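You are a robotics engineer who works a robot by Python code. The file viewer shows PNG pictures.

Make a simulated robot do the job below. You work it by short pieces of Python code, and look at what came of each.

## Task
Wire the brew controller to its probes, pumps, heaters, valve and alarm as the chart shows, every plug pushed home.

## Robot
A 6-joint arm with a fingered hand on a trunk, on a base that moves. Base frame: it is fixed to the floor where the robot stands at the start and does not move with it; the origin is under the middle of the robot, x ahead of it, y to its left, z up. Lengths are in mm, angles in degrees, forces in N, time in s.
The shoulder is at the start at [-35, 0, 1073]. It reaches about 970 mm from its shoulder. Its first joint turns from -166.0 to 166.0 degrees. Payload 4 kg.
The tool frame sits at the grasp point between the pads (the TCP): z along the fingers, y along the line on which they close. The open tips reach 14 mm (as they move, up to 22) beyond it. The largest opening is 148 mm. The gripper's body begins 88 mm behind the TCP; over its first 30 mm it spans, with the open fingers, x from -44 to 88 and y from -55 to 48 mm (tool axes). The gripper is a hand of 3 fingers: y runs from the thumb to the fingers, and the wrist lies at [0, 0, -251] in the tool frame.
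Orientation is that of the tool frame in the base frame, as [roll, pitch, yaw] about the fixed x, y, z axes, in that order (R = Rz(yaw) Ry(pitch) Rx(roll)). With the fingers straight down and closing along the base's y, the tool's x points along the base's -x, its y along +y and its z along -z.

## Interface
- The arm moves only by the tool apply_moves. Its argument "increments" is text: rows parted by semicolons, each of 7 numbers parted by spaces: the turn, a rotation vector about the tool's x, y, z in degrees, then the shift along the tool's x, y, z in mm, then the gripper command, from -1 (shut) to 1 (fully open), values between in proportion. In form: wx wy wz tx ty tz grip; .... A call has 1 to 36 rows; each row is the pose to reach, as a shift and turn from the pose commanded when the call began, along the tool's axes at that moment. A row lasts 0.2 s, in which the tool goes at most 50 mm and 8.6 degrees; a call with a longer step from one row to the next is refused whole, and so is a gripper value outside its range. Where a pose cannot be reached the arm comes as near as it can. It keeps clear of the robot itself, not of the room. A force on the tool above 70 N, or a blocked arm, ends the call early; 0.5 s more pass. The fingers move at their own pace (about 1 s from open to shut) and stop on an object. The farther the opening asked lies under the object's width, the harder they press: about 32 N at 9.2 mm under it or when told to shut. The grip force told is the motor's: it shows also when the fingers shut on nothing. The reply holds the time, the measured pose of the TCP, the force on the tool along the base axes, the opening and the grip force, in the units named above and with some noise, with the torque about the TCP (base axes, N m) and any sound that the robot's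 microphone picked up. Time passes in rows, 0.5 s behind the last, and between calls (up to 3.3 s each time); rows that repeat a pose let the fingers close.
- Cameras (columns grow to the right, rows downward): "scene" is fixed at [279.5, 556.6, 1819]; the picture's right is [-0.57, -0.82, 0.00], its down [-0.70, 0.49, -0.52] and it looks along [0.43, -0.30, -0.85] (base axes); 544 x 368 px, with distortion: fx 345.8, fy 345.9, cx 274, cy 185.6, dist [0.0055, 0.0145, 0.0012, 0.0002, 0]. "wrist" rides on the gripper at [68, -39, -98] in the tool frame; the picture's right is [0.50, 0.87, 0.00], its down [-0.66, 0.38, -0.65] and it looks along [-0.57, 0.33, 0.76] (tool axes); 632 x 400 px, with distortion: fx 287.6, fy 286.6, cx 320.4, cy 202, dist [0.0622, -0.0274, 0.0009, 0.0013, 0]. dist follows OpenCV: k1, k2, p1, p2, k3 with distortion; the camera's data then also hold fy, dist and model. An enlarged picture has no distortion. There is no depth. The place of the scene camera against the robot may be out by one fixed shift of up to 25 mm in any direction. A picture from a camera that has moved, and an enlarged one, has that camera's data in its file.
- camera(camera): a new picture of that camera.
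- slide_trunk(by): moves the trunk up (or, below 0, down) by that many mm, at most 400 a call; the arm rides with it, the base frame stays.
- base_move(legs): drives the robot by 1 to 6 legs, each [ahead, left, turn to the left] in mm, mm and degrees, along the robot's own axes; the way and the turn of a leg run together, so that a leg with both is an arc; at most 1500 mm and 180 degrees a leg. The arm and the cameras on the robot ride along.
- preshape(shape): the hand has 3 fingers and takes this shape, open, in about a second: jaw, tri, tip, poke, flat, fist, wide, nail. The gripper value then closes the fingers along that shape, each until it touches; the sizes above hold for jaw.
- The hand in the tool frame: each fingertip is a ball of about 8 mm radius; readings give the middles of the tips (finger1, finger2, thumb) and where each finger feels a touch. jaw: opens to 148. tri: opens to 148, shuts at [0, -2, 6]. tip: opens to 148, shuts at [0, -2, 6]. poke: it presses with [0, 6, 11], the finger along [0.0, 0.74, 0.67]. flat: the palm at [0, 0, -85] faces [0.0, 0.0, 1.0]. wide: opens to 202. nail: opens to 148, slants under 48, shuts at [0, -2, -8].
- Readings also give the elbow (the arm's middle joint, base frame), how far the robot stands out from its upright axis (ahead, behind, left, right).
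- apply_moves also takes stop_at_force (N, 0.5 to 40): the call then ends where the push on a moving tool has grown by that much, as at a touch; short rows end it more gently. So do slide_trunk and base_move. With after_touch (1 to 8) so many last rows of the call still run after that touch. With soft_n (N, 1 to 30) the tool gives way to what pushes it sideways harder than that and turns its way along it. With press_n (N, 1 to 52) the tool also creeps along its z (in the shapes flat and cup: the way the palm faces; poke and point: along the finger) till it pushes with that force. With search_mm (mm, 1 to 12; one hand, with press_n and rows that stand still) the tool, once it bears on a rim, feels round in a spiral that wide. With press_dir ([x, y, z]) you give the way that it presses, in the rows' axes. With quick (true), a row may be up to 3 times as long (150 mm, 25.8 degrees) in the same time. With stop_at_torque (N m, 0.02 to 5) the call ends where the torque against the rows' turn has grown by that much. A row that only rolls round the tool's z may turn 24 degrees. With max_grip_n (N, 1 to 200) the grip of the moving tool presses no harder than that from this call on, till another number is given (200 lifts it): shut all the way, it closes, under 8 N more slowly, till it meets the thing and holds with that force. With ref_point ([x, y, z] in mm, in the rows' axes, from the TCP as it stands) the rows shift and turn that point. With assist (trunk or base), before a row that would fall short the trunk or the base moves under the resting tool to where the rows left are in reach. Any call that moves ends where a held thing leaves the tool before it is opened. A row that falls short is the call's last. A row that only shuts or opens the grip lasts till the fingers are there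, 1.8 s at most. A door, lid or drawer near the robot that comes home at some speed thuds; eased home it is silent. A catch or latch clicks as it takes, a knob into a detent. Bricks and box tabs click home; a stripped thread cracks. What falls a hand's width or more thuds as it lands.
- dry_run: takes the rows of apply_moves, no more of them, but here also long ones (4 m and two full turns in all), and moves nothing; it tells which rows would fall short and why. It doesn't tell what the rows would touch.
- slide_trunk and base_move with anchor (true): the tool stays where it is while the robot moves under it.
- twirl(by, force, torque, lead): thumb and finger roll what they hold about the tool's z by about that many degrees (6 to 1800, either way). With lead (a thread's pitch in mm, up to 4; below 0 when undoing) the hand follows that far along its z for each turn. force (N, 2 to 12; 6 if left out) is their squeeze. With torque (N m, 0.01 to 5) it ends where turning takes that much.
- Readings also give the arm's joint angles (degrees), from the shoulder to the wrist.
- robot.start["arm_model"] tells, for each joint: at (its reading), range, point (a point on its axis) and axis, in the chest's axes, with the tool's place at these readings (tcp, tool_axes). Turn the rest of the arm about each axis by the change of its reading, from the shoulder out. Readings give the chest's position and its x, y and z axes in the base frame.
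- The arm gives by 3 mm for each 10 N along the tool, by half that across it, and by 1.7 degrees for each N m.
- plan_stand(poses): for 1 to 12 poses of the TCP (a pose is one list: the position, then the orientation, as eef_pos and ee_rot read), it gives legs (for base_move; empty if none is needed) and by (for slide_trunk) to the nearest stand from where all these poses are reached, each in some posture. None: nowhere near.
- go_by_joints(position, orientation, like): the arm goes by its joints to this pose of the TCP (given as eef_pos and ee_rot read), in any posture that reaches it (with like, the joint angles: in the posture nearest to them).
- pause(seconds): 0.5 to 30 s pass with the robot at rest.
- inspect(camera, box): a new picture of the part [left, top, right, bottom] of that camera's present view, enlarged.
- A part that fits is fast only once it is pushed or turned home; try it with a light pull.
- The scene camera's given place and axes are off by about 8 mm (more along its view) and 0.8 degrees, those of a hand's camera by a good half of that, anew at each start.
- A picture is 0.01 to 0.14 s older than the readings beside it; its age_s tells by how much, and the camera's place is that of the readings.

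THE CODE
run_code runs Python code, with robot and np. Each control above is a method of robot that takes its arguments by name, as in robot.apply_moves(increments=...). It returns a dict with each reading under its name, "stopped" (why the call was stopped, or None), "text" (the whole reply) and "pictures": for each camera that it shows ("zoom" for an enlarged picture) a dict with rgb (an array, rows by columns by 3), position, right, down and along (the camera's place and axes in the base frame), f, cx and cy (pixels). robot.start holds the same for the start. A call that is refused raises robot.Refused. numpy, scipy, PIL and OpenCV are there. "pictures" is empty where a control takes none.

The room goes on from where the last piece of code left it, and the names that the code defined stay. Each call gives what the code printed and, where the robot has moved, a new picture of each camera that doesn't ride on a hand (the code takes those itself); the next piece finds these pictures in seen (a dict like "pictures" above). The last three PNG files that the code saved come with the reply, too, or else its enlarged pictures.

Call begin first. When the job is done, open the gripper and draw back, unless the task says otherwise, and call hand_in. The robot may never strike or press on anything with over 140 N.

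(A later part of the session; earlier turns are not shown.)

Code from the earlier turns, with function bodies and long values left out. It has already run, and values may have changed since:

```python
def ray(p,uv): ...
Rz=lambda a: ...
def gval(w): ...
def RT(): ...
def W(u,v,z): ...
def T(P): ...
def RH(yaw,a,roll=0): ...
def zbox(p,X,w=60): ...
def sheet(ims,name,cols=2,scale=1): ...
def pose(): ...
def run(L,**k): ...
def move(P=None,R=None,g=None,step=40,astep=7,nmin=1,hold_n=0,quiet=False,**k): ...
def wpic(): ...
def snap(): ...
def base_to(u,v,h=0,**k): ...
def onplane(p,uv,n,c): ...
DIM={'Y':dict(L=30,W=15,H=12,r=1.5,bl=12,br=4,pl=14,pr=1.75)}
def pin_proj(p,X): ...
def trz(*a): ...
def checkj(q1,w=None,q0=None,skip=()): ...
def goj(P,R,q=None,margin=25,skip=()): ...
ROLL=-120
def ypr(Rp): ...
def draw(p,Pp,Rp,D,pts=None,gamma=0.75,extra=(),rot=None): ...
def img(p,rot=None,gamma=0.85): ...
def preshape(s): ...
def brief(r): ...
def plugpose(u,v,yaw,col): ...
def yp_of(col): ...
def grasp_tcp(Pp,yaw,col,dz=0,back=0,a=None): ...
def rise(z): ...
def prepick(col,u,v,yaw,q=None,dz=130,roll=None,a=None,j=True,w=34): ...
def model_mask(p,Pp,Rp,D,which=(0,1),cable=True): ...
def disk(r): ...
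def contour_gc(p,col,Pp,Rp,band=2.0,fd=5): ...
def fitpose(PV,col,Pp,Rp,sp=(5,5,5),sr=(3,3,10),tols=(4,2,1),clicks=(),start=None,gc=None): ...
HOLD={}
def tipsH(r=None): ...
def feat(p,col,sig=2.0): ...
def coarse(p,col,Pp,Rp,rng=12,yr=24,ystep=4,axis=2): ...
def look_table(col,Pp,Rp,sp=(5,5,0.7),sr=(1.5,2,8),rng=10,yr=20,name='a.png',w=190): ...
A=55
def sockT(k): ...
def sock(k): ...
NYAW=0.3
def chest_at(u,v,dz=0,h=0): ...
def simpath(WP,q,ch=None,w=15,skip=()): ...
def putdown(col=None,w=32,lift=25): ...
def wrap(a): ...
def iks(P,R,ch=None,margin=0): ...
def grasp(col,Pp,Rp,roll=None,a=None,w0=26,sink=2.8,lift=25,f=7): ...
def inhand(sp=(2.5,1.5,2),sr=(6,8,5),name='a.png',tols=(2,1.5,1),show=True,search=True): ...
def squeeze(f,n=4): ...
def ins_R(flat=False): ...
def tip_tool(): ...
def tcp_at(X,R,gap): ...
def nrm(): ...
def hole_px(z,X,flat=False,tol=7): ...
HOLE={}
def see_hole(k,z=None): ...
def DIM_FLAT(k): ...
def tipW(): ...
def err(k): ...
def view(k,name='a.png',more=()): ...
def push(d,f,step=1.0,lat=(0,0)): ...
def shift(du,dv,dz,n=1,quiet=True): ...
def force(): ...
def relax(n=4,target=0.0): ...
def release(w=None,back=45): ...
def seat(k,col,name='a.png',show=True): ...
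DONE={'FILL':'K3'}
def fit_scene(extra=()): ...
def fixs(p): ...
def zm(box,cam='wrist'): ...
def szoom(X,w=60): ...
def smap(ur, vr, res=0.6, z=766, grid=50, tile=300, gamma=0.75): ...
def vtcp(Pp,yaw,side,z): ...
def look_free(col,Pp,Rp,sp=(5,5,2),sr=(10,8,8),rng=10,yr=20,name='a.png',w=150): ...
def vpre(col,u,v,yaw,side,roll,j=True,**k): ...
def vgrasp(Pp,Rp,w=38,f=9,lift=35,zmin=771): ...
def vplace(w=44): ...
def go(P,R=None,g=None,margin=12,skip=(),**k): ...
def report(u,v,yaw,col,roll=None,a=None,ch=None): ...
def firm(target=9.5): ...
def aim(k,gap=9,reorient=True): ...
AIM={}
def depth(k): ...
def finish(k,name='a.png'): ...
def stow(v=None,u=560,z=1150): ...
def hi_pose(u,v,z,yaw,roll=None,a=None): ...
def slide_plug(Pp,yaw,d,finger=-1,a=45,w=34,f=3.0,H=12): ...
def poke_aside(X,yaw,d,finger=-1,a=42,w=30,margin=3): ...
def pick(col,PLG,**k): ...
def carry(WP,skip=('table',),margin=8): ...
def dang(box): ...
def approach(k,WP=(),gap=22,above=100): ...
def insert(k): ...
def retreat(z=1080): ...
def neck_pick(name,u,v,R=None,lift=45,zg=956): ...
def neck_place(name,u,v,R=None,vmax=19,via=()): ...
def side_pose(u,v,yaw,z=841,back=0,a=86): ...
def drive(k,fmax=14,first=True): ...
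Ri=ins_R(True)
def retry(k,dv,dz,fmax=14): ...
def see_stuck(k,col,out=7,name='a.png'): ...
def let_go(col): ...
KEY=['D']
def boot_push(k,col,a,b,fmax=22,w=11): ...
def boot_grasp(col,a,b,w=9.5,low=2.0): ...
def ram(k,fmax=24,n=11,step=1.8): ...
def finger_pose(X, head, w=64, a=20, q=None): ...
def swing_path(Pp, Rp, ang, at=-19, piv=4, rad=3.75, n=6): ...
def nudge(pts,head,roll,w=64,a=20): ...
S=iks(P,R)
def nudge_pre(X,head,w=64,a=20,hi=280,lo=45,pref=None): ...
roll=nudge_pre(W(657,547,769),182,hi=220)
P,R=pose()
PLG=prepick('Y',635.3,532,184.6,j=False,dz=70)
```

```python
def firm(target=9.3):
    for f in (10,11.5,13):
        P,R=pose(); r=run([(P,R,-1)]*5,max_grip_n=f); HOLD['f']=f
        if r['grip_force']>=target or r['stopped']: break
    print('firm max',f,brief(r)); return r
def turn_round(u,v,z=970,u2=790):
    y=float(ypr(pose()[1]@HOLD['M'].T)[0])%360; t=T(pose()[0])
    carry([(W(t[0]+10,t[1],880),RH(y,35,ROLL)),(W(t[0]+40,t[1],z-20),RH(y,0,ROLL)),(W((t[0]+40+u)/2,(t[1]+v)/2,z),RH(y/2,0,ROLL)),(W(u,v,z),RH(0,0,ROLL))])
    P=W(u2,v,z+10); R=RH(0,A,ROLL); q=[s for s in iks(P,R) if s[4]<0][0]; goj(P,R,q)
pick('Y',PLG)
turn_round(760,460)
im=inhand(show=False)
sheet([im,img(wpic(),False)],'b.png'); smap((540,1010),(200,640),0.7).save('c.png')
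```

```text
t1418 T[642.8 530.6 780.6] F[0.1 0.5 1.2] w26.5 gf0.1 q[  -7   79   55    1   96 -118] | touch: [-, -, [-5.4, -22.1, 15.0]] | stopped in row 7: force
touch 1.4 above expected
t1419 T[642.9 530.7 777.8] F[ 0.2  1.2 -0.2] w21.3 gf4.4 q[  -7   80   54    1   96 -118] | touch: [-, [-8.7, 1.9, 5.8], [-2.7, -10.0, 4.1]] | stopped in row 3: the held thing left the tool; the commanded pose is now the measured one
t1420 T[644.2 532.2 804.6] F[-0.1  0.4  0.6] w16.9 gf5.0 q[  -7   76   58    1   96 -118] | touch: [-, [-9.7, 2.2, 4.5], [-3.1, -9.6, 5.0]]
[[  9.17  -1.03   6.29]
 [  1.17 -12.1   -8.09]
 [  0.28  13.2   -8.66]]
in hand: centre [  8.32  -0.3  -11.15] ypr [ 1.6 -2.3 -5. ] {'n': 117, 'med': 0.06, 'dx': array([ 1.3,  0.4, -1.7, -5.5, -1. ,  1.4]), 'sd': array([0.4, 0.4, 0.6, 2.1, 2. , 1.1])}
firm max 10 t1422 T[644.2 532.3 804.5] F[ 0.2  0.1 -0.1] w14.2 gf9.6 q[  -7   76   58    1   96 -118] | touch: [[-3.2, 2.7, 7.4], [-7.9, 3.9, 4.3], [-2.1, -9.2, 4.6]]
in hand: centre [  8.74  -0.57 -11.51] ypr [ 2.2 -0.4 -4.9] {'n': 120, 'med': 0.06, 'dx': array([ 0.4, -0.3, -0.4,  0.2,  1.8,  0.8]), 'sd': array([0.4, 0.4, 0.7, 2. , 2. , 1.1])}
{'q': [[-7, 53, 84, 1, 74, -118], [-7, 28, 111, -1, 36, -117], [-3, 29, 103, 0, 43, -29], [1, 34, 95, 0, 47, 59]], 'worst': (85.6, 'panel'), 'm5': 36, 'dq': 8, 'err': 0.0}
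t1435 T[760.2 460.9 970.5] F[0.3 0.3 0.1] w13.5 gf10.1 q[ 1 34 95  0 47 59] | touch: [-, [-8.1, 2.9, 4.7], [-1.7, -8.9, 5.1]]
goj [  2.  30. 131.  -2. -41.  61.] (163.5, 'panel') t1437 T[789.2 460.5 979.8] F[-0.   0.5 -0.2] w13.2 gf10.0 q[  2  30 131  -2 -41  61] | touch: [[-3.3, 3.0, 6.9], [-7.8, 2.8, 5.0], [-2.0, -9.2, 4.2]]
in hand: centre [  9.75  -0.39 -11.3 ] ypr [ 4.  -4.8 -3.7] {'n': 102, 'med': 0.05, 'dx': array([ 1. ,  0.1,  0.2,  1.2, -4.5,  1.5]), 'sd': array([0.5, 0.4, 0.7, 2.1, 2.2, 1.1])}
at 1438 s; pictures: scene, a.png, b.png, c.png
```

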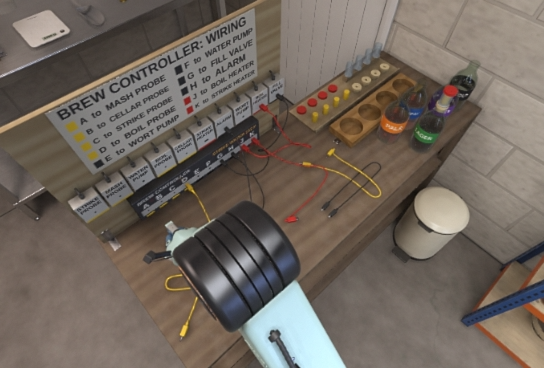

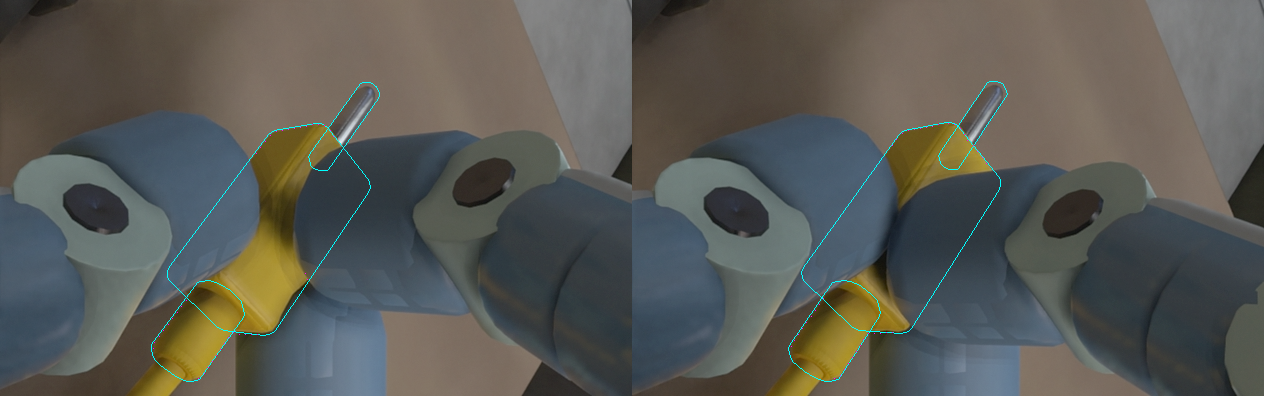

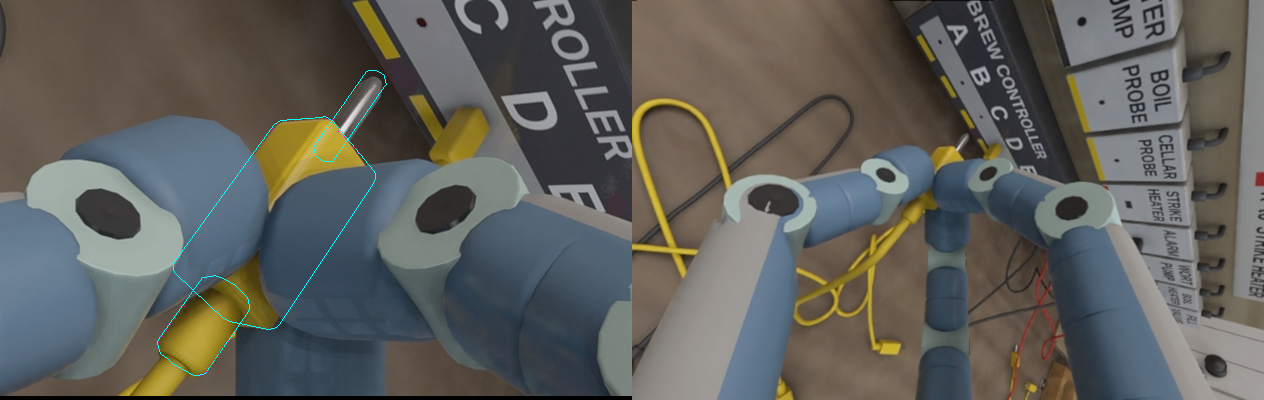

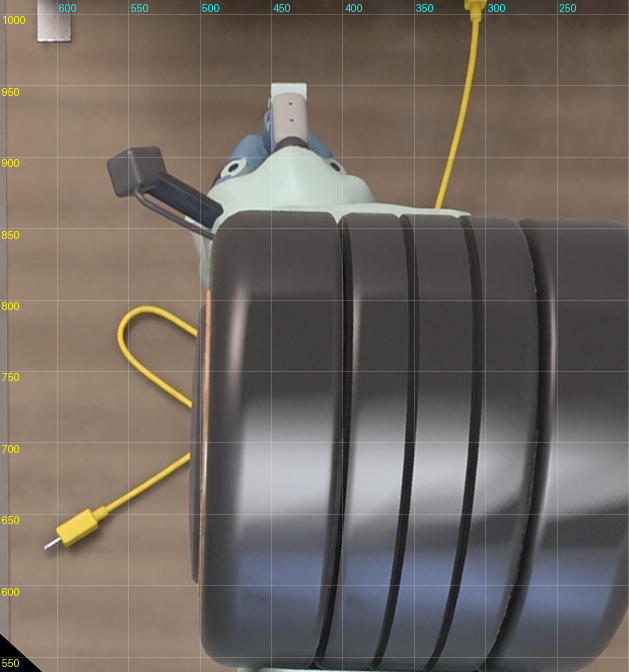

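```python
def tip_in(k,bias=(0.5,0.5),tries=3,fstop=8.0):
    pl=DIM[HOLD['col']]['pl']; aim(k); shift(0,*bias,n=0); ims=[AIM['ims'][1]]; dist=7
    for t in range(tries):
        r=push(dist+pl-3,2.0); r=shift(0.8,0,0,n=2); d=depth(k); f=-force()[0]; AIM['touch']=view(k,None)[0]; ims.append(AIM['touch']); print('touch d%.1f F%.1f'%(d,f))
        if d>2.0+0.1*f: break
        if t==tries-1: sheet(ims,'a.png'); return False
        e=np.clip(0.3*f-d,-2,2) if t==0 else 0; c=np.array([0.65*e+0.3,1.2*e]) if t==0 else np.array([0.,0.])
        if t>0: sheet(ims,'a.png'); return False
        print('rim; correct',c.round(1)); shift(-(3+0.45*f),0,0,n=1); shift(0,*c,n=1); dist=3
    log=[]
    for i in range(5):
        if -force()[0]>fstop: break
        r=shift(1.6,0,0,n=2); log.append('d%.1f F%.1f%s'%(depth(k),-force()[0],' SNAP' if 'heard' in r['text'] else ''))
    print(log); AIM['all']=ims; return True
def home_jack(k,col='Y'):
    KEY[0]=k; let_go(col); a,b=see_stuck(k,col,8 if col=='Y' else 5,name='b.png')
    if not boot_grasp(col,a,b): return False
    P,R=pose(); Xb=P+R@(HOLD['p']+HOLD['R']@np.array([-21.,0,0])); tip=a+b@np.array([DIM[col]['L']/2+DIM[col]['pl']-3,0,0]); e=Rz(-NYAW)@T(tip-Xb); print('rear off axis',e.round(1))
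    shift(0,e[1]*0.8,e[2]*0.8+0.5,n=2); im0=img(zm([222,90,412,210]),False,0.7)
    ok=ram(k); im1=img(zm([222,90,412,210]),False,0.7); print(tipsH().round(1).tolist())
    if ok:
        relax(); release(); DONE[k]=col; sheet([im0,im1]+seat(k,col,show=False),'c.png')
    else: sheet([im0,im1],'c.png')
    return ok
approach('C',[(W(860,400,960),RH(0,A,ROLL))],above=70)
ok=tip_in('C'); print(ok)
if ok: sheet(AIM['all']+[view('C',None)[0]],'a.png')
```

```text
{'q': [[9, 38, 116, -14, -34, 67], [10, 48, 99, -13, -22, 69], [9, 58, 92, -11, -25, 67]], 'worst': (36.2, 'panel'), 'm5': 22, 'dq': 6, 'err': 0.0}
t1442 T[935.5 368.3 840.3] F[-0.5 -0.7  0.1] w13.3 gf10.2 q[ 10  58  92 -12 -25  67] | touch: [[-3.4, 2.5, 7.0], [-7.9, 2.6, 5.8], [-2.7, -9.0, 4.8]]
in hand: centre [  9.69  -0.54 -11.59] ypr [ 3.5 -2.8 -4.1] {'n': 105, 'med': 0.04, 'dx': array([-0.1, -0.1, -0.3, -0.4,  2.1, -0.3]), 'sd': array([0.4, 0.4, 0.7, 2. , 2. , 1.1])}
hole C [ 0.   -0.25 -1.56] area 10.2
in hand: centre [  9.74  -0.54 -11.52] ypr [ 3.7 -3.3 -4.5] {'n': 102, 'med': 0.05, 'dx': array([ 0. , -0. ,  0.1, -0.4, -0.5,  0.1]), 'sd': array([0.3, 0.3, 0.5, 1.8, 1.3, 0.7])}
hole C [ 0.   -0.62 -1.54] area 9.1
aim err [ 8.87 -0.31 -0.34]
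t1448 T[960.4 369.4 840.4] F[-1.2  0.2  0.3] w13.5 gf10.1 q[  9  60  87 -11 -25  67] | touch: [[-4.7, 3.8, 6.1], [-7.9, 2.8, 4.9], [-1.3, -7.6, 5.0]] | stopped in row 12: force
touch d1.9 F1.0
rim; correct [-0.8 -1.9]
t1452 T[957.4 369.2 838.8] F[-0.5 -0.8  0. ] w13.8 gf10.6 q[  9  61  88 -11 -25  67] | touch: [[-2.5, 4.2, 6.9], [-8.3, 2.6, 5.1], [-1.8, -8.3, 4.7]] | stopped in row 2: force
touch d0.6 F1.0
False
at 1452 s; pictures: scene, b.png, a.png
```

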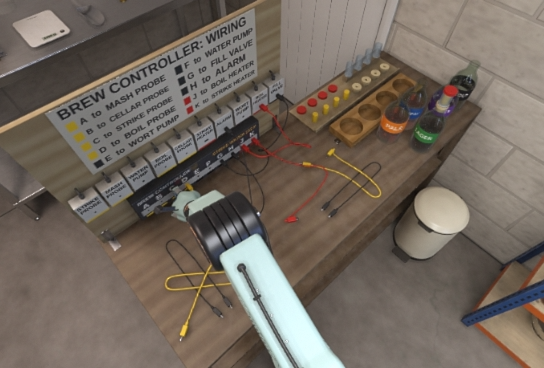

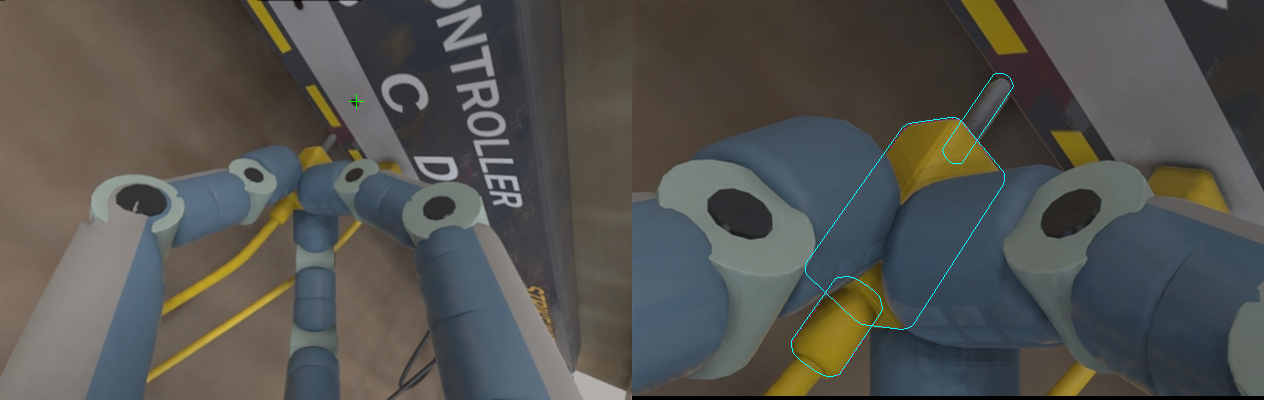

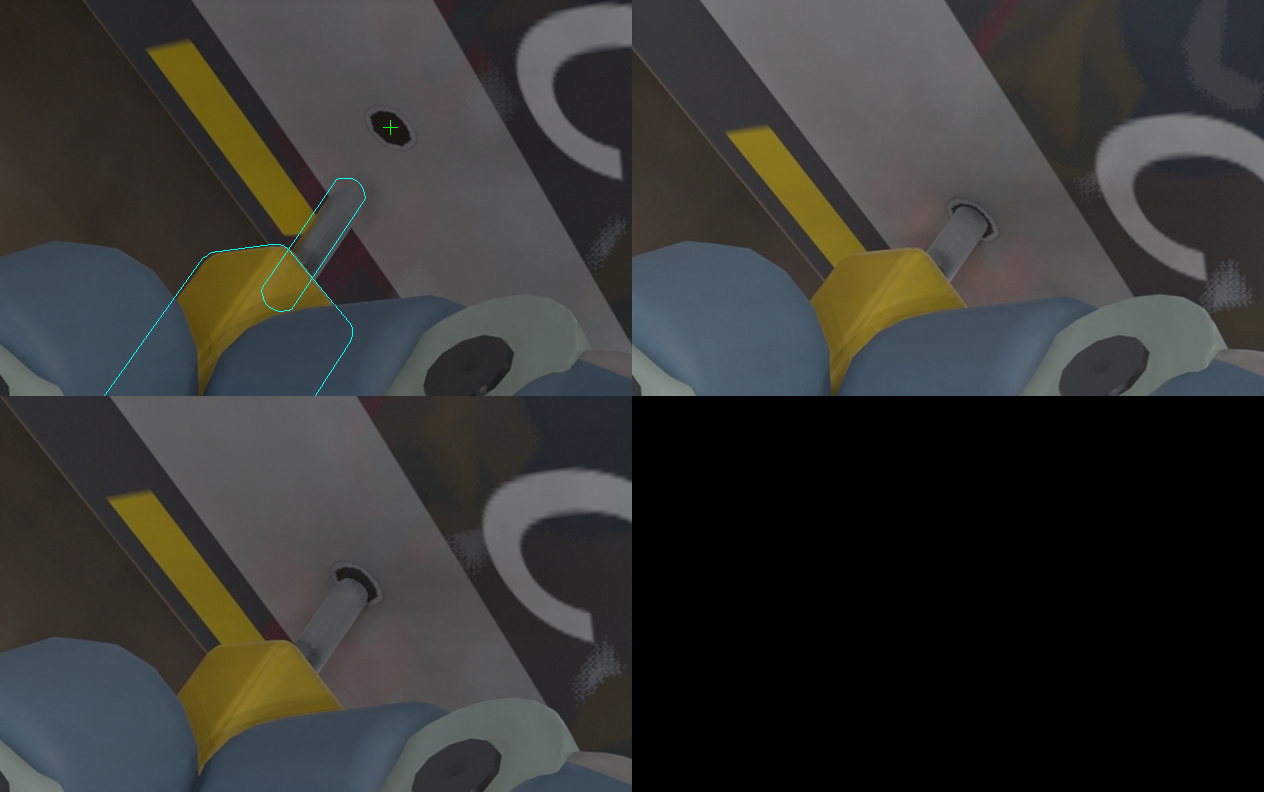

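```python
def feed(k,fstop=8.0,n=9):
    log=[]; d0=None
    for i in range(n):
        r=shift(1.5,0,0,n=2); f=force(); d=depth(k); log.append('d%.1f F%.1f/%.1f/%.1f%s'%(d,-f[0],f[1],f[2],' SNAP' if 'heard' in r['text'] else ''))
        if -f[0]>4 and d<0.6+0.25*(-f[0]): print(log,'RIM'); return False
        if -f[0]>fstop: break
    print(log); return True
def tip_in(k,bias=(0.4,0.4),fstop=8.0):
    pl=DIM[HOLD['col']]['pl']; aim(k); shift(0,*bias,n=0); ims=[AIM['ims'][1]]
    r=push(7+pl-3,2.0); AIM['touch']=view(k,None)[0]; ims.append(AIM['touch']); print('touch d%.1f'%depth(k))
    ok=feed(k,fstop); ims.append(view(k,None)[0]); sheet(ims,'a.png'); return ok
shift(-1,0.8,1.9,n=2); ok=feed('C'); view('C')
```

```text
['d1.5 F0.8/0.3/0.3', 'd2.9 F2.4/0.1/0.2', 'd3.5 F2.7/0.2/0.6', 'd4.8 F3.6/0.6/0.4', 'd7.1 F2.8/0.8/0.4', 'd6.7 F4.3/0.7/0.2', 'd8.8 F5.8/0.2/0.4', 'd9.0 F7.2/0.5/0.6', 'd10.1 F8.9/0.3/0.7']
at 1462 s; pictures: scene, a.png
```

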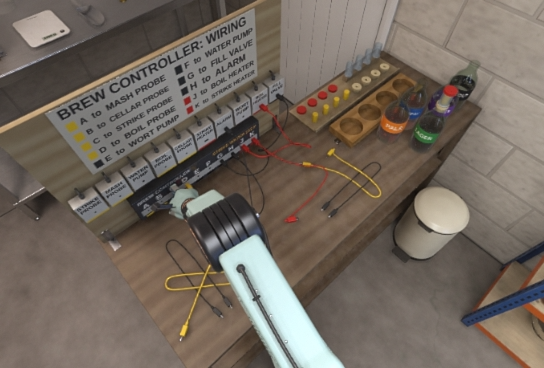

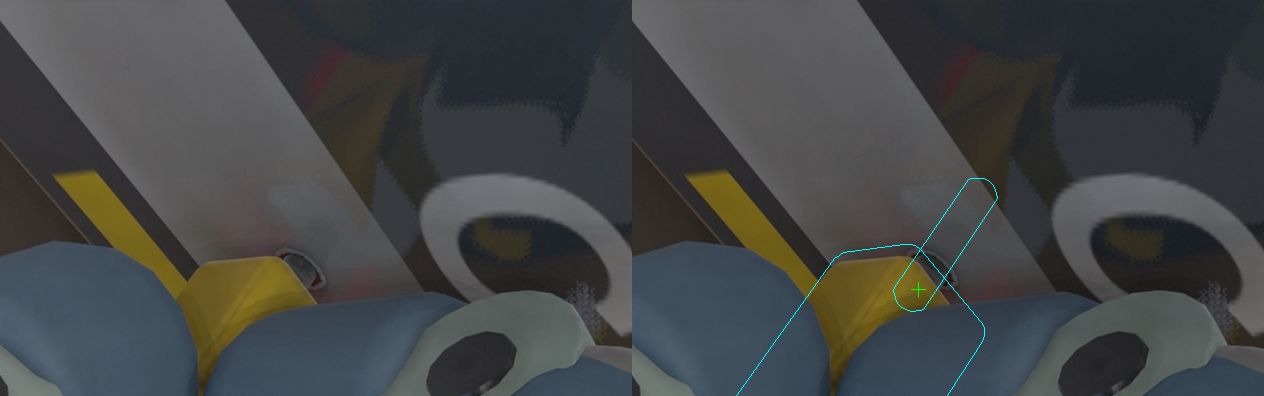

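```python
def last_push(k,n=4):
    log=[]; sn=False; after=0
    for i in range(n+2):
        after+=sn; r=shift(1.7,0,0,n=2); f=force(); h='heard' in r['text']; sn|=h; log.append('d%.1f F%.1f/%.1f/%.1f%s'%(depth(k),-f[0],f[1],f[2],' SNAP' if h else ''))
        if r['stopped'] or -f[0]>14 or (sn and (-f[0]>11.5 or after>=2)) or (not sn and i>=n-1): break
    print(log); return sn
def complete(k):
    if last_push(k): finish(k,'c.png'); return True
    return home_jack(k,HOLD['col'])
print(complete('C'))
```

```text
['d11.3 F10.8/0.5/1.0', 'd13.5 F8.0/0.4/0.8', 'd14.3 F8.3/0.1/0.7 SNAP', 'd17.3 F11.8/-0.3/0.0']
pull [ 3.1 -0.1 -0.5] depth 13.8
t1478 T[936.8 370.3 870.1] F[-0.2  1.   0. ] w29.2 gf0.0 q[  9  55  94 -11 -27  66]
seat gap 0.1 [ 0.7 -1.  -2.3] {'n': 288, 'med': 0.09, 'dx': array([-0.1,  0. ,  0.3, -2.3, -1.1,  0.4]), 'sd': array([0.3, 0.2, 0.5, 1.1, 1. , 0.5])}
True
at 1479 s; pictures: scene, c.png
```

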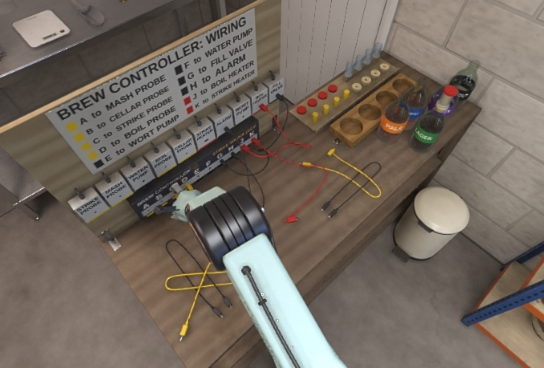

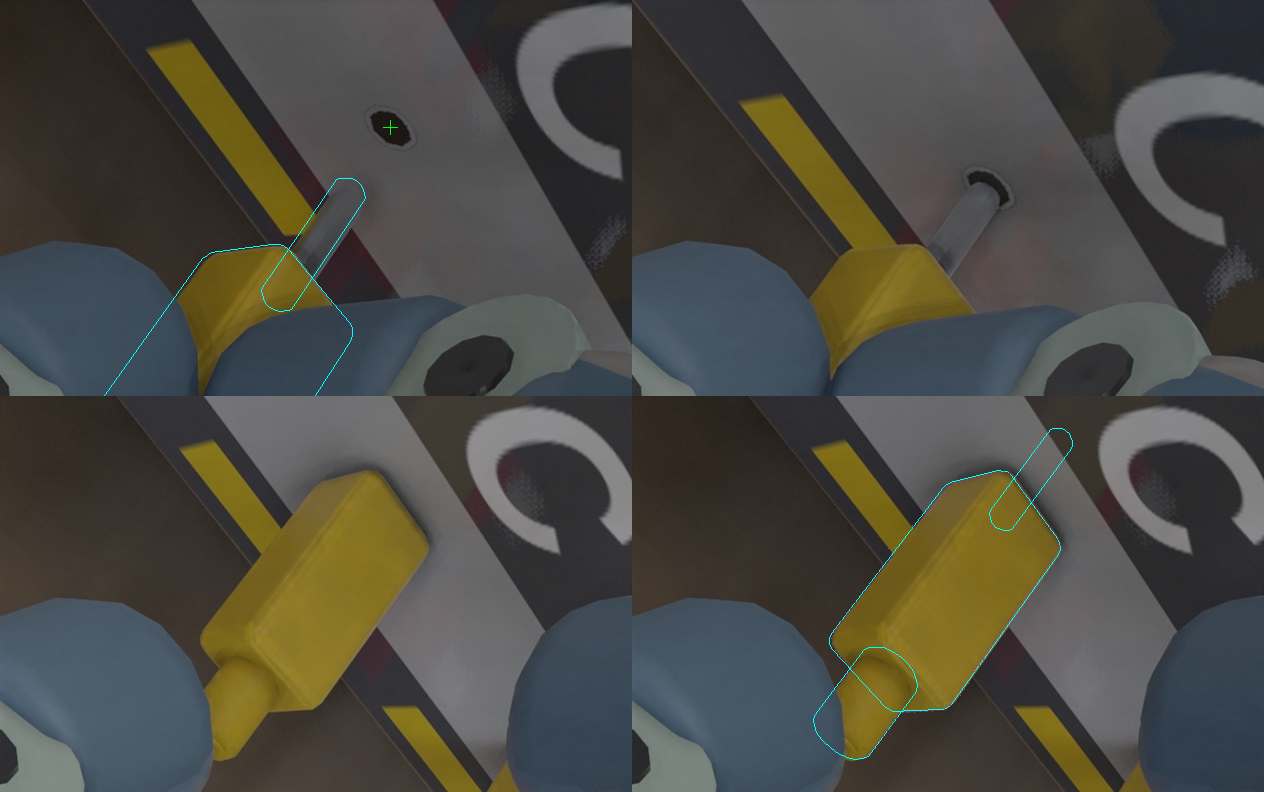

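```python
def seats(keys,name='a.png',w=70):
    p=snap(); ims=[]
    for k in keys:
        col=DONE[k]; D=DIM[col]; Pp=sock(k)-nrm()*D['L']/2; Rp=RT()@Rz(NYAW); z=zm(zbox(p,Pp,w))
        Rq,sh,sc=coarse(z,col,Pp,Rp,5,0,4,axis=1); o,d=ray(z,pin_proj(z,Pp[None])[0]+sh); st=(o+d*np.linalg.norm(Pp-o),Rq)
        a,b,S,info=fitpose([z],col,Pp,Rp,sp=(3,2,0.3),sr=(20,3,3),tols=(2.5,1.5,1),start=st); print(k,'gap %.1f'%((Pp-a)@nrm()),info['dx'],info['n'],info['med'])
        ims.append(img(z,False,0.65))
    sheet(ims,name); return p
R=RH(0,A,ROLL)
go(W(925,340,960),R,g=gval(12),margin=5,quiet=True)
go(W(955,315,1010),R,margin=5,quiet=True)
p=seats(['C','D'])
```

```text
C gap 0.8 [-0.8  0.8  0.   2.   0.2 -0.3] 438 0.08
D gap 1.0 [-1.   0.3  0.   3.5  0.8  0. ] 380 0.07
at 1481 s; pictures: scene, a.png
```

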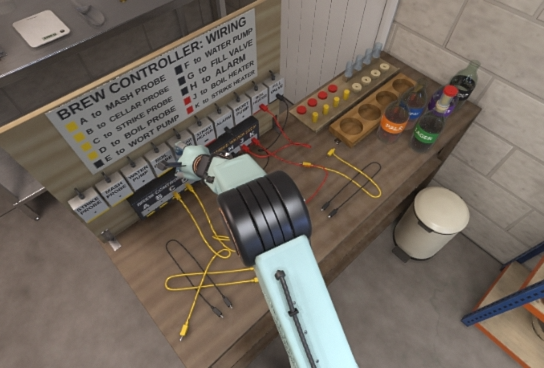

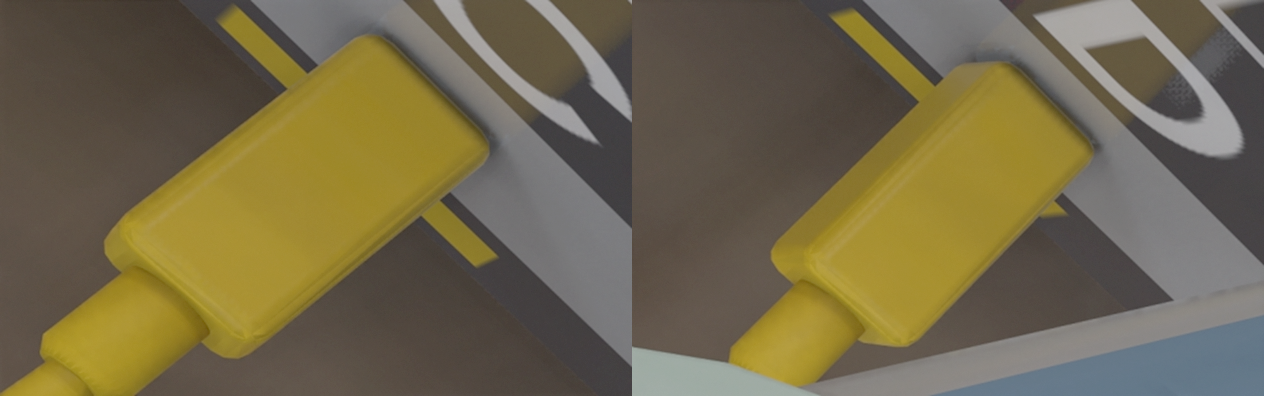

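```python
go(W(800,330,1080),R,g=gval(34),quiet=True); stow()
smap((540,1010),(0,660),0.55).save('a.png')
```

```text
goj [50. 19. 89.  4. 68.  8.] (175.8, 'panel') t1485 T[ 560.    88.2 1149.9] F[ 0.9  0.3 -0.8] w33.9 gf0.1 q[50 19 90  4 68  8]
at 1485 s; pictures: scene, a.png
```

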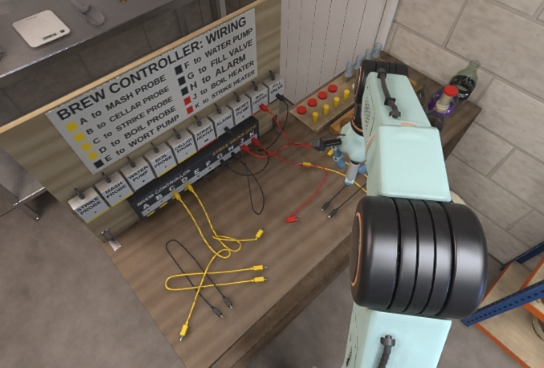

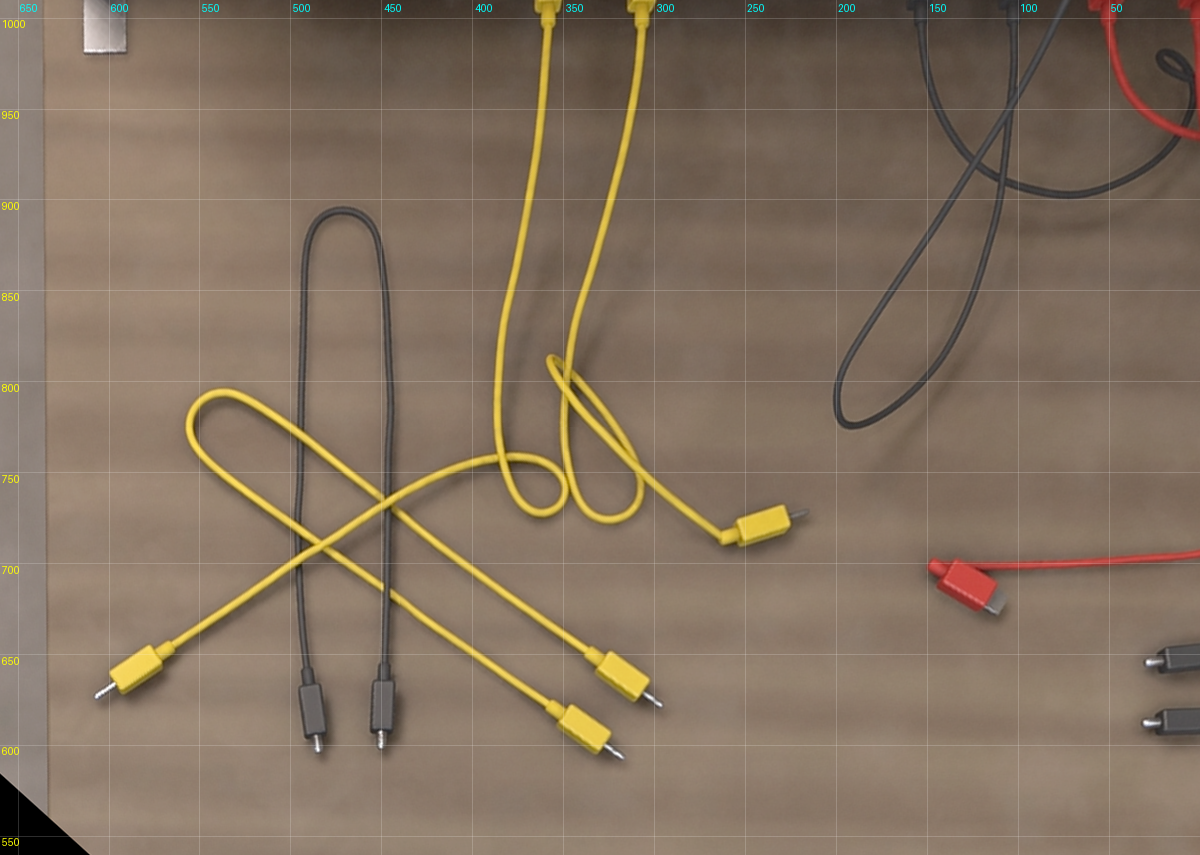

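```python
report(641,585,124,'Y')
hi_pose(660,560,1020,105)
PLG=prepick('Y',641,585,124,j=False,dz=90)
```

```text
150 [  8.  51.  91.  39.  80. -96.] {}
150 [   8.   51.   91. -141.  -80.   84.] {}
0 [   6.   70.   82.   42.   72. -102.] {}
0 [   6.   70.   82. -138.  -72.   78.] {}
goj [  13.   36.  104. -131.  -77.   92.] (94.6, 'panel') t1490 T[ 660.1  560.3 1021. ] F[-0.7  1.   0.3] w33.9 gf0.1 q[  12   36  104 -131  -77   92]
t1492 T[651.2 571.3 800.2] F[-0.4 -1.  -0.6] w33.9 gf0.0 q[   7   67   82 -139  -74   79]
plug [639.06 584.99 766.78] [125.3  -1.7   0.1] {'n': 173, 'med': 0.05, 'dx': array([-0.5,  0.6,  1. ,  0.1, -1.7,  1.3]), 'sd': array([0.3, 0.3, 0.5, 1.1, 1.2, 0.7])} 0.63
at 1492 s; pictures: scene, a.png
```

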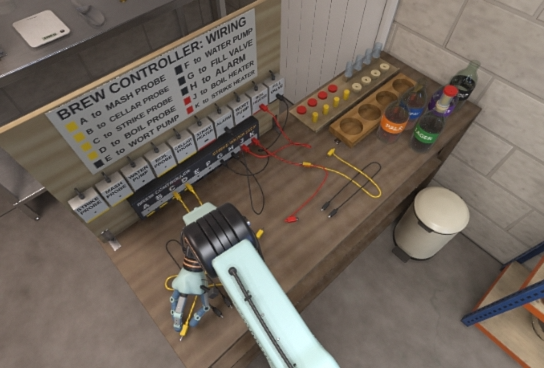

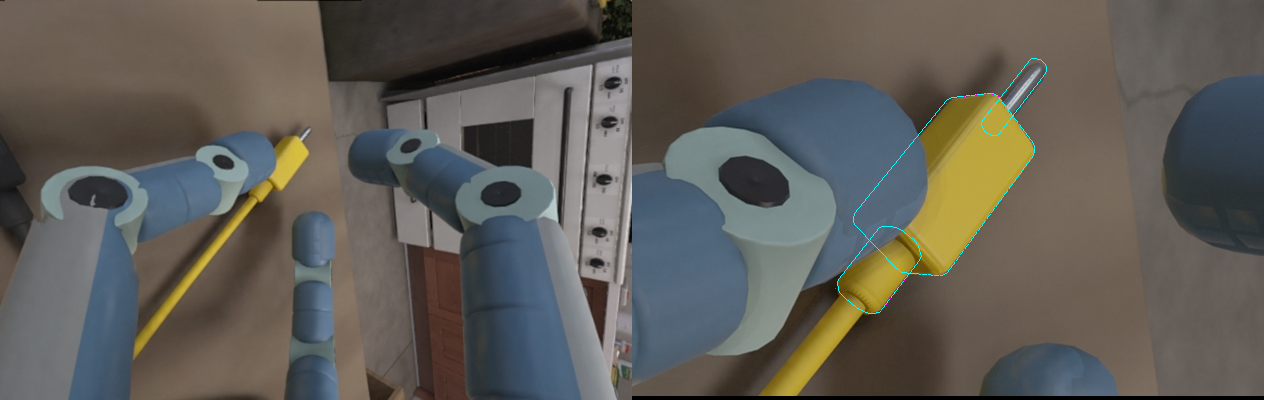

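```python
pick('Y',PLG)
carry([(W(670,580,920),RH(110,A,ROLL)),(W(760,570,1020),RH(55,A,ROLL)),(W(840,575,1010),RH(5,A,ROLL))])
im=inhand(show=False); Ri=ins_R(False); print(iks(tcp_at(sock('STRIKEP'),Ri,-14),Ri))
approach('STRIKEP',above=15)
```

```text
t1495 T[642.3 579.5 780.2] F[ 1.3 -0.7  0.7] w26.0 gf0.1 q[   6   70   82 -139  -72   78] | touch: [-, -, [-4.3, -22.4, 15.0]] | stopped in row 6: force
touch 1.0 above expected
t1496 T[642.4 580.3 777.8] F[-0.5 -0.2  1.2] w20.8 gf3.0 q[   6   70   82 -139  -72   78] | touch: [-, [-10.0, 2.1, 3.7], [-4.0, -14.2, 10.0]]
t1498 T[643.1 580.2 801.6] F[-0.9 -0.2  0.2] w19.3 gf3.4 q[   6   66   84 -140  -73   79] | touch: [-, [-9.2, 2.0, 4.9], [-3.4, -9.3, 4.5]]
[[ 11.07   0.17   8.48]
 [ -0.55 -14.2   -8.64]
 [ -0.6   13.42  -9.04]]
in hand: centre [  5.59  -0.03 -11.81] ypr [ 1.4 -1.5 -2.8] {'n': 135, 'med': 0.05, 'dx': array([-0.3,  0.1, -2.6, -2.8,  0.3,  1.4]), 'sd': array([0.3, 0.4, 0.6, 2.3, 2.4, 1.3])}
firm max 13 t1502 T[643.2 580.2 801.7] F[ 0.   0.1 -0.2] w16.2 gf5.7 q[   6   66   84 -140  -73   79] | touch: [-, [-9.1, 2.2, 5.5], [-2.1, -9.1, 4.8]]
in hand: centre [  6.22  -0.47 -11.5 ] ypr [ 2.2 -3.1 -4.7] {'n': 108, 'med': 0.04, 'dx': array([ 0.6, -0.5,  0.3, -1.8, -1.7,  0.7]), 'sd': array([0.3, 0.4, 0.6, 2.3, 2.4, 1.2])}
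Traceback (most recent call last):
  File "code203", line 1, in <module>
    pick('Y',PLG)
    ~~~~^^^^^^^^^
  File "code97", line 5, in pick
    if r['stopped'] or r['grip_force']<6: raise Exception('weak grip')
                                          ^^^^^^^^^^^^^^^^^^^^^^^^^^^^
Exception: weak grip
at 1502 s; pictures: scene, a.png
```

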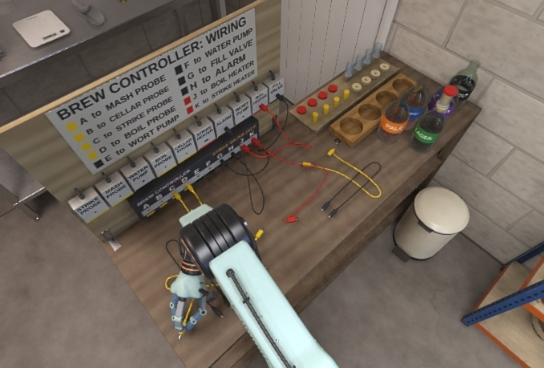

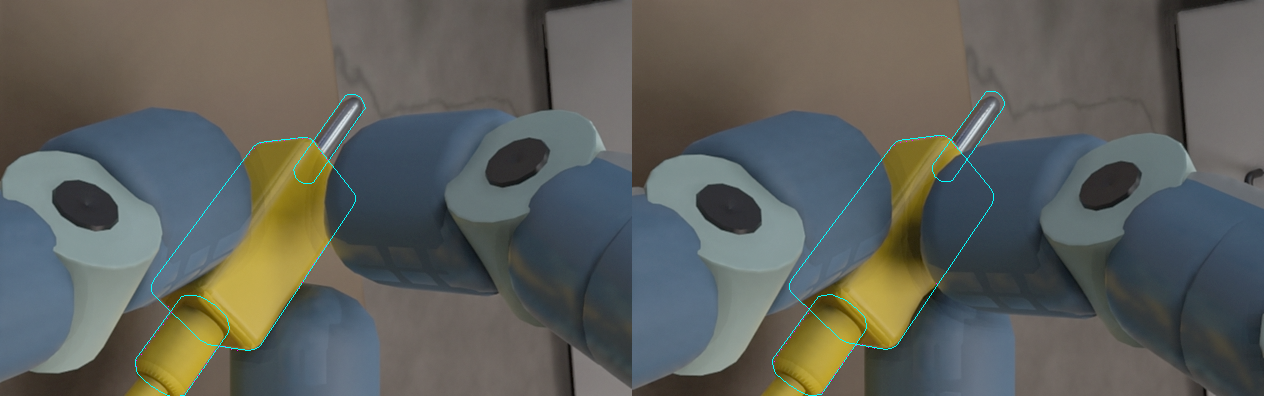

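```python
def firm(target=8.5):
    for f in (10,12,14,15.5,17,18.5,20):
        P,R=pose(); r=run([(P,R,-1)]*4,max_grip_n=f); HOLD['f']=f; print(f,round(r['grip_force'],1),end=' | ')
        if r['grip_force']>=target or r['stopped']: break
    print(brief(r)); return r
for f in (14.5,16,17.5,19):
    P,R=pose(); r=run([(P,R,-1)]*4,max_grip_n=f); print(f,brief(r))
    if r['grip_force']>=8.5: break
carry([(W(670,580,920),RH(110,A,ROLL)),(W(760,570,1020),RH(55,A,ROLL)),(W(840,575,1010),RH(5,A,ROLL))])
im=inhand(show=False); Ri=ins_R(False); print(iks(tcp_at(sock('STRIKEP'),Ri,-14),Ri))
approach('STRIKEP',above=15)
```

```text
14.5 t1503 T[643.2 580.2 801.7] F[-0.1  0.  -0.3] w14.5 gf6.3 q[   6   66   84 -140  -73   79] | touch: [-, [-8.5, 2.4, 5.3], [-3.2, -9.6, 4.3]]
16 t1504 T[643.2 580.2 801.7] F[-0.   0.2 -0.1] w14.8 gf7.1 q[   6   66   84 -140  -73   79] | touch: [-, [-9.4, 2.0, 5.2], [-2.1, -9.3, 5.7]]
17.5 t1505 T[643.2 580.2 801.7] F[ 0.2 -0.  -0.2] w14.4 gf8.7 q[   6   66   84 -140  -73   79] | touch: [-, [-9.2, 2.7, 4.8], [-3.1, -9.5, 5.6]]
{'q': [[9, 50, 97, -131, -72, 86], [9, 28, 120, -85, -48, 94], [-12, 30, 120, 12, -30, 52]], 'worst': (132.0, 'panel'), 'm5': 30, 'dq': 14, 'err': 0.0}
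t1512 T[ 840.5  575.5 1010.8] F[ 0.3 -0.6 -0.5] w14.3 gf11.7 q[-12  29 120  12 -30  53] | touch: [[-1.9, -0.1, 8.5], [-9.1, 1.6, 5.0], [-3.2, -8.7, 5.5]]
in hand: centre [  6.99  -0.29 -11.65] ypr [ 3.4 -8.1 -3.4] {'n': 103, 'med': 0.04, 'dx': array([ 0.8,  0.2, -0.2,  1.3, -5.1,  0.8]), 'sd': array([0.4, 0.4, 0.7, 2.5, 2.3, 1. ])}
[array([-11.91,  46.06,  84.49,  83.86, -12.02, -14.4 ]), array([-11.92,  46.06,  84.5 , -96.2 ,  12.02, 165.67])]
{'q': [[-13, 39, 96, 65, -14, 5], [-13, 42, 93, 65, -14, 6]], 'worst': (33.4, 'panel'), 'm5': 14, 'dq': 27, 'err': 0.0}
t1514 T[938.2 580.1 978.2] F[0.  0.2 0.8] w13.9 gf11.3 q[-13  42  93  65 -14   5] | touch: [[-2.2, -0.1, 7.8], [-8.8, 2.2, 5.5], [-3.0, -9.1, 5.2]]
in hand: centre [  6.78  -0.26 -10.88] ypr [ 1.9 -6.5 -2.8] {'n': 97, 'med': 0.03, 'dx': array([-0.1, -0. ,  0.8,  0.4,  1.7, -1.4]), 'sd': array([0.3, 0.4, 0.7, 2.4, 2.5, 1.3])}
hole STRIKEP [-0.    0.28 -2.11] area 9.7
at 1515 s; pictures: scene, b.png
```

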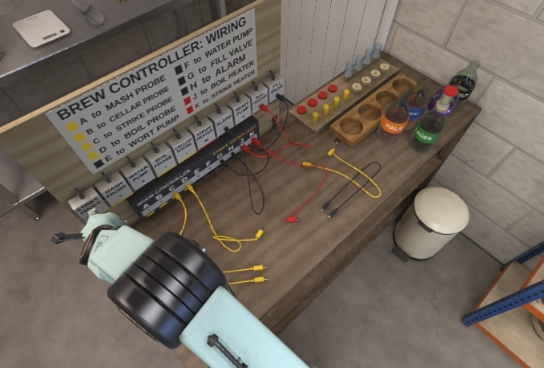

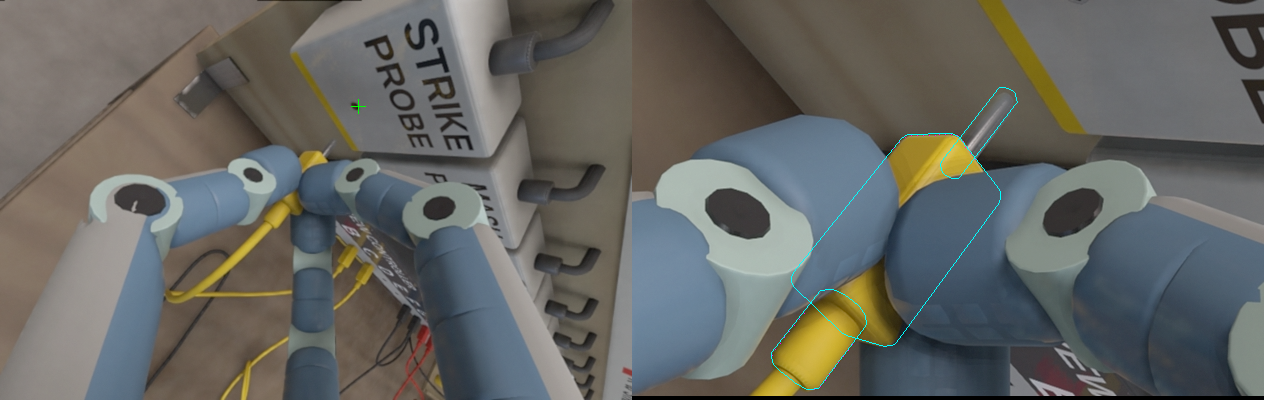

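```python
ok=tip_in('STRIKEP',bias=(0.5,0.7))
if ok: print(complete('STRIKEP'))
```

```text
in hand: centre [  6.61  -0.24 -10.75] ypr [ 2.2 -5.8 -3.6] {'n': 99, 'med': 0.05, 'dx': array([-0.2,  0. ,  0.1, -0.7,  0.7,  0.3]), 'sd': array([0.2, 0.3, 0.5, 1.8, 1.4, 0.7])}
hole STRIKEP [-0.    0.64 -0.85] area 8.9
aim err [9.13 0.4  1.3 ]
t1520 T[958.3 582.1 976.8] F[-0.6 -0.7 -0.3] w14.5 gf15.2 q[-12  44  89  63 -13   6] | touch: [[-1.6, 1.1, 7.7], [-8.5, 2.6, 4.6], [-1.9, -8.8, 5.2]] | stopped in row 9: force
touch d-1.2
['d0.2 F2.3/0.5/0.5', 'd0.2 F3.9/-0.2/0.7', 'd0.7 F7.1/0.2/1.7'] RIM
at 1523 s; pictures: scene, a.png
```

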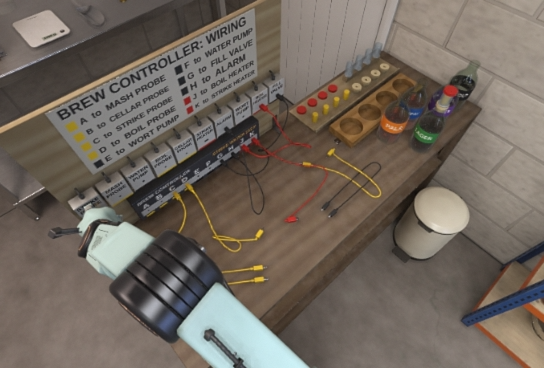

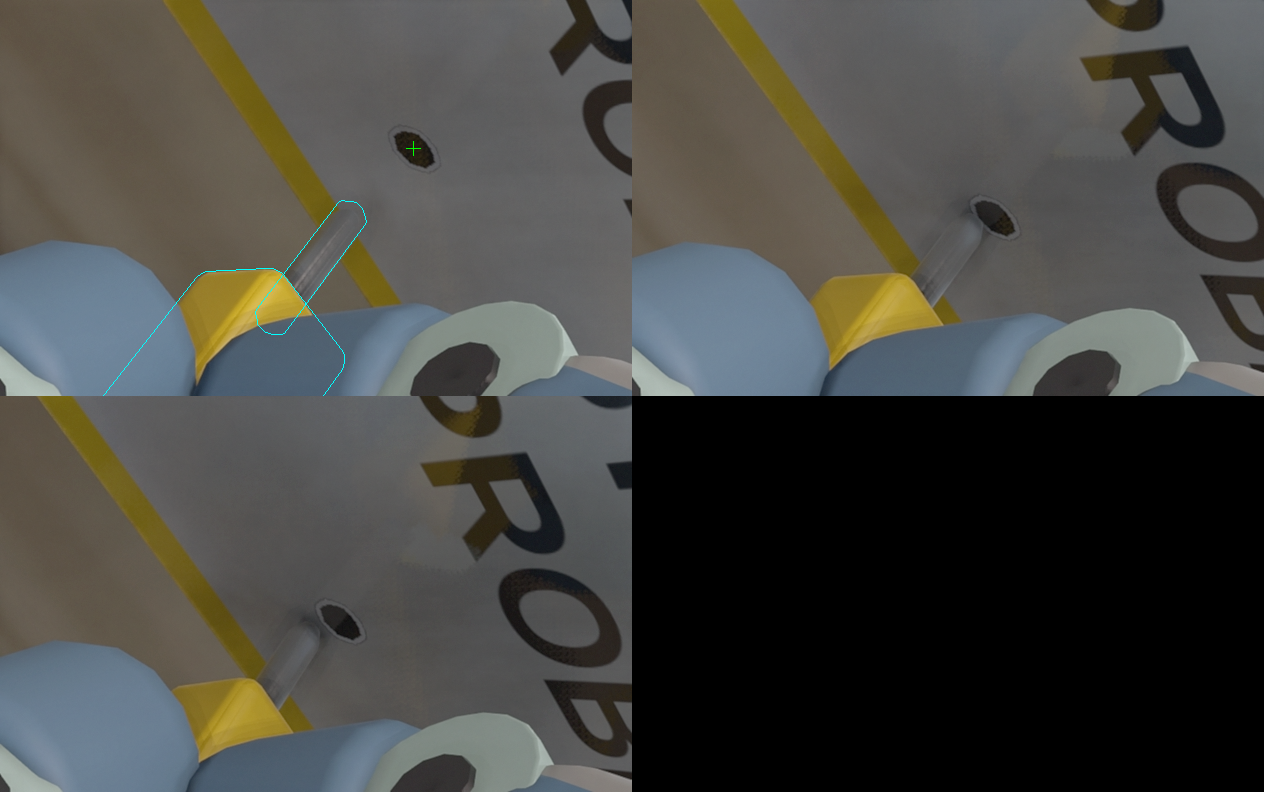

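```python
def rim_fix(k):
    shift(-(2+0.45*max(0,-force()[0])),0,0,n=2); push(6,1.2,step=0.7); print('light touch',force().round(1))
    inhand(show=False,search=False,sp=(1.5,1,1),sr=(3,4,3)); z=HOLD['z']; P,R=z['P'],z['R']
    tp=pin_proj(z,(P+R@tip_tool()-nrm()*0.3)[None])[0]; hb=hole_px(z,HOLE[k],DIM_FLAT(k)); hp=hb[1] if hb else pin_proj(z,HOLE[k][None])[0]
    pl=HOLE[k]@nrm(); Xt,Xh=onplane(z,tp,nrm(),pl),onplane(z,hp,nrm(),pl); c=Rz(-NYAW)@T(Xh-Xt); print('correct',c.round(1),'hole seen',hb is not None,'depth %.1f'%depth(k))
    im=draw(z,None,None,None,extra=[Xt,Xh],rot=False); c=np.clip(c,-4,4)
    shift(-2.5,0,0,n=1); shift(0,c[1],c[2],n=1); push(8,2.0); im2=view(k,None)[0]; print('touch d%.1f'%depth(k))
    ok=feed(k); sheet([im,im2,view(k,None)[0]],'a.png'); return ok
P,R=pose(); r=run([(P-nrm()*2,R,-1)]*2,max_grip_n=14); print(brief(r))
ok=rim_fix('STRIKEP')
if ok: print(complete('STRIKEP'))
```

```text
t1524 T[959.9 580.7 978.1] F[-4.6 -0.5  0.4] w14.4 gf14.5 q[-12  44  89  64 -12   4] | touch: [[-1.7, -1.3, 6.8], [-9.2, 2.2, 4.0], [-1.9, -8.2, 5.2]]
t1526 T[959.5 581.7 977.4] F[ 0.6 -0.3  0.7] w15.1 gf6.1 q[-12  44  89  64 -12   5] | touch: [-, [-8.8, 3.2, 5.5], [-3.5, -9.0, 5.2]] | stopped in row 8: force
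light touch [ 0.6 -0.3  0.7]
in hand: centre [  6.59  -0.17 -10.08] ypr [ 3.  -6.6 -5.2] {'n': 102, 'med': 0.06, 'dx': array([ 0.1,  0. ,  0.7, -1.5, -0.9,  0.8]), 'sd': array([0.3, 0.3, 0.5, 2. , 2.1, 1. ])}
correct [ 0.  -1.8 -2.4] hole seen False depth 0.2
t1530 T[961.2 580.  973.7] F[-0.4  0.8  0.7] w15.5 gf8.6 q[-12  45  89  62 -12   6] | touch: [[-1.1, 5.1, 8.8], [-8.8, 3.4, 4.1], [-2.1, -8.7, 4.6]] | stopped in row 6: force
touch d1.9
['d2.8 F2.2/0.3/0.8', 'd4.6 F3.9/1.3/2.0', 'd6.1 F4.0/2.1/2.1', 'd5.4 F4.2/0.7/2.2', 'd7.1 F6.3/0.9/2.3', 'd8.2 F7.3/0.5/3.0', 'd8.4 F8.8/0.9/2.2']
['d9.6 F10.9/0.6/2.8', 'd12.3 F9.4/1.6/3.2', 'd14.0 F9.3/1.8/2.9 SNAP', 'd15.4 F12.2/2.3/3.0']
pull [3.2 0.7 0. ] depth 11.7
t1550 T[ 937.2  582.  1006.9] F[ 0.2 -0.   0.5] w31.2 gf0.1 q[-12  39  94  65 -13   4]
seat gap 0.3 [ 1.6 -1.2 -2.2] {'n': 304, 'med': 0.06, 'dx': array([-0.3,  0.4, -0.1, -2.2, -1.2,  1.2]), 'sd': array([0.3, 0.2, 0.4, 1. , 1.1, 0.5])}
True
at 1551 s; pictures: scene, a.png, c.png
```

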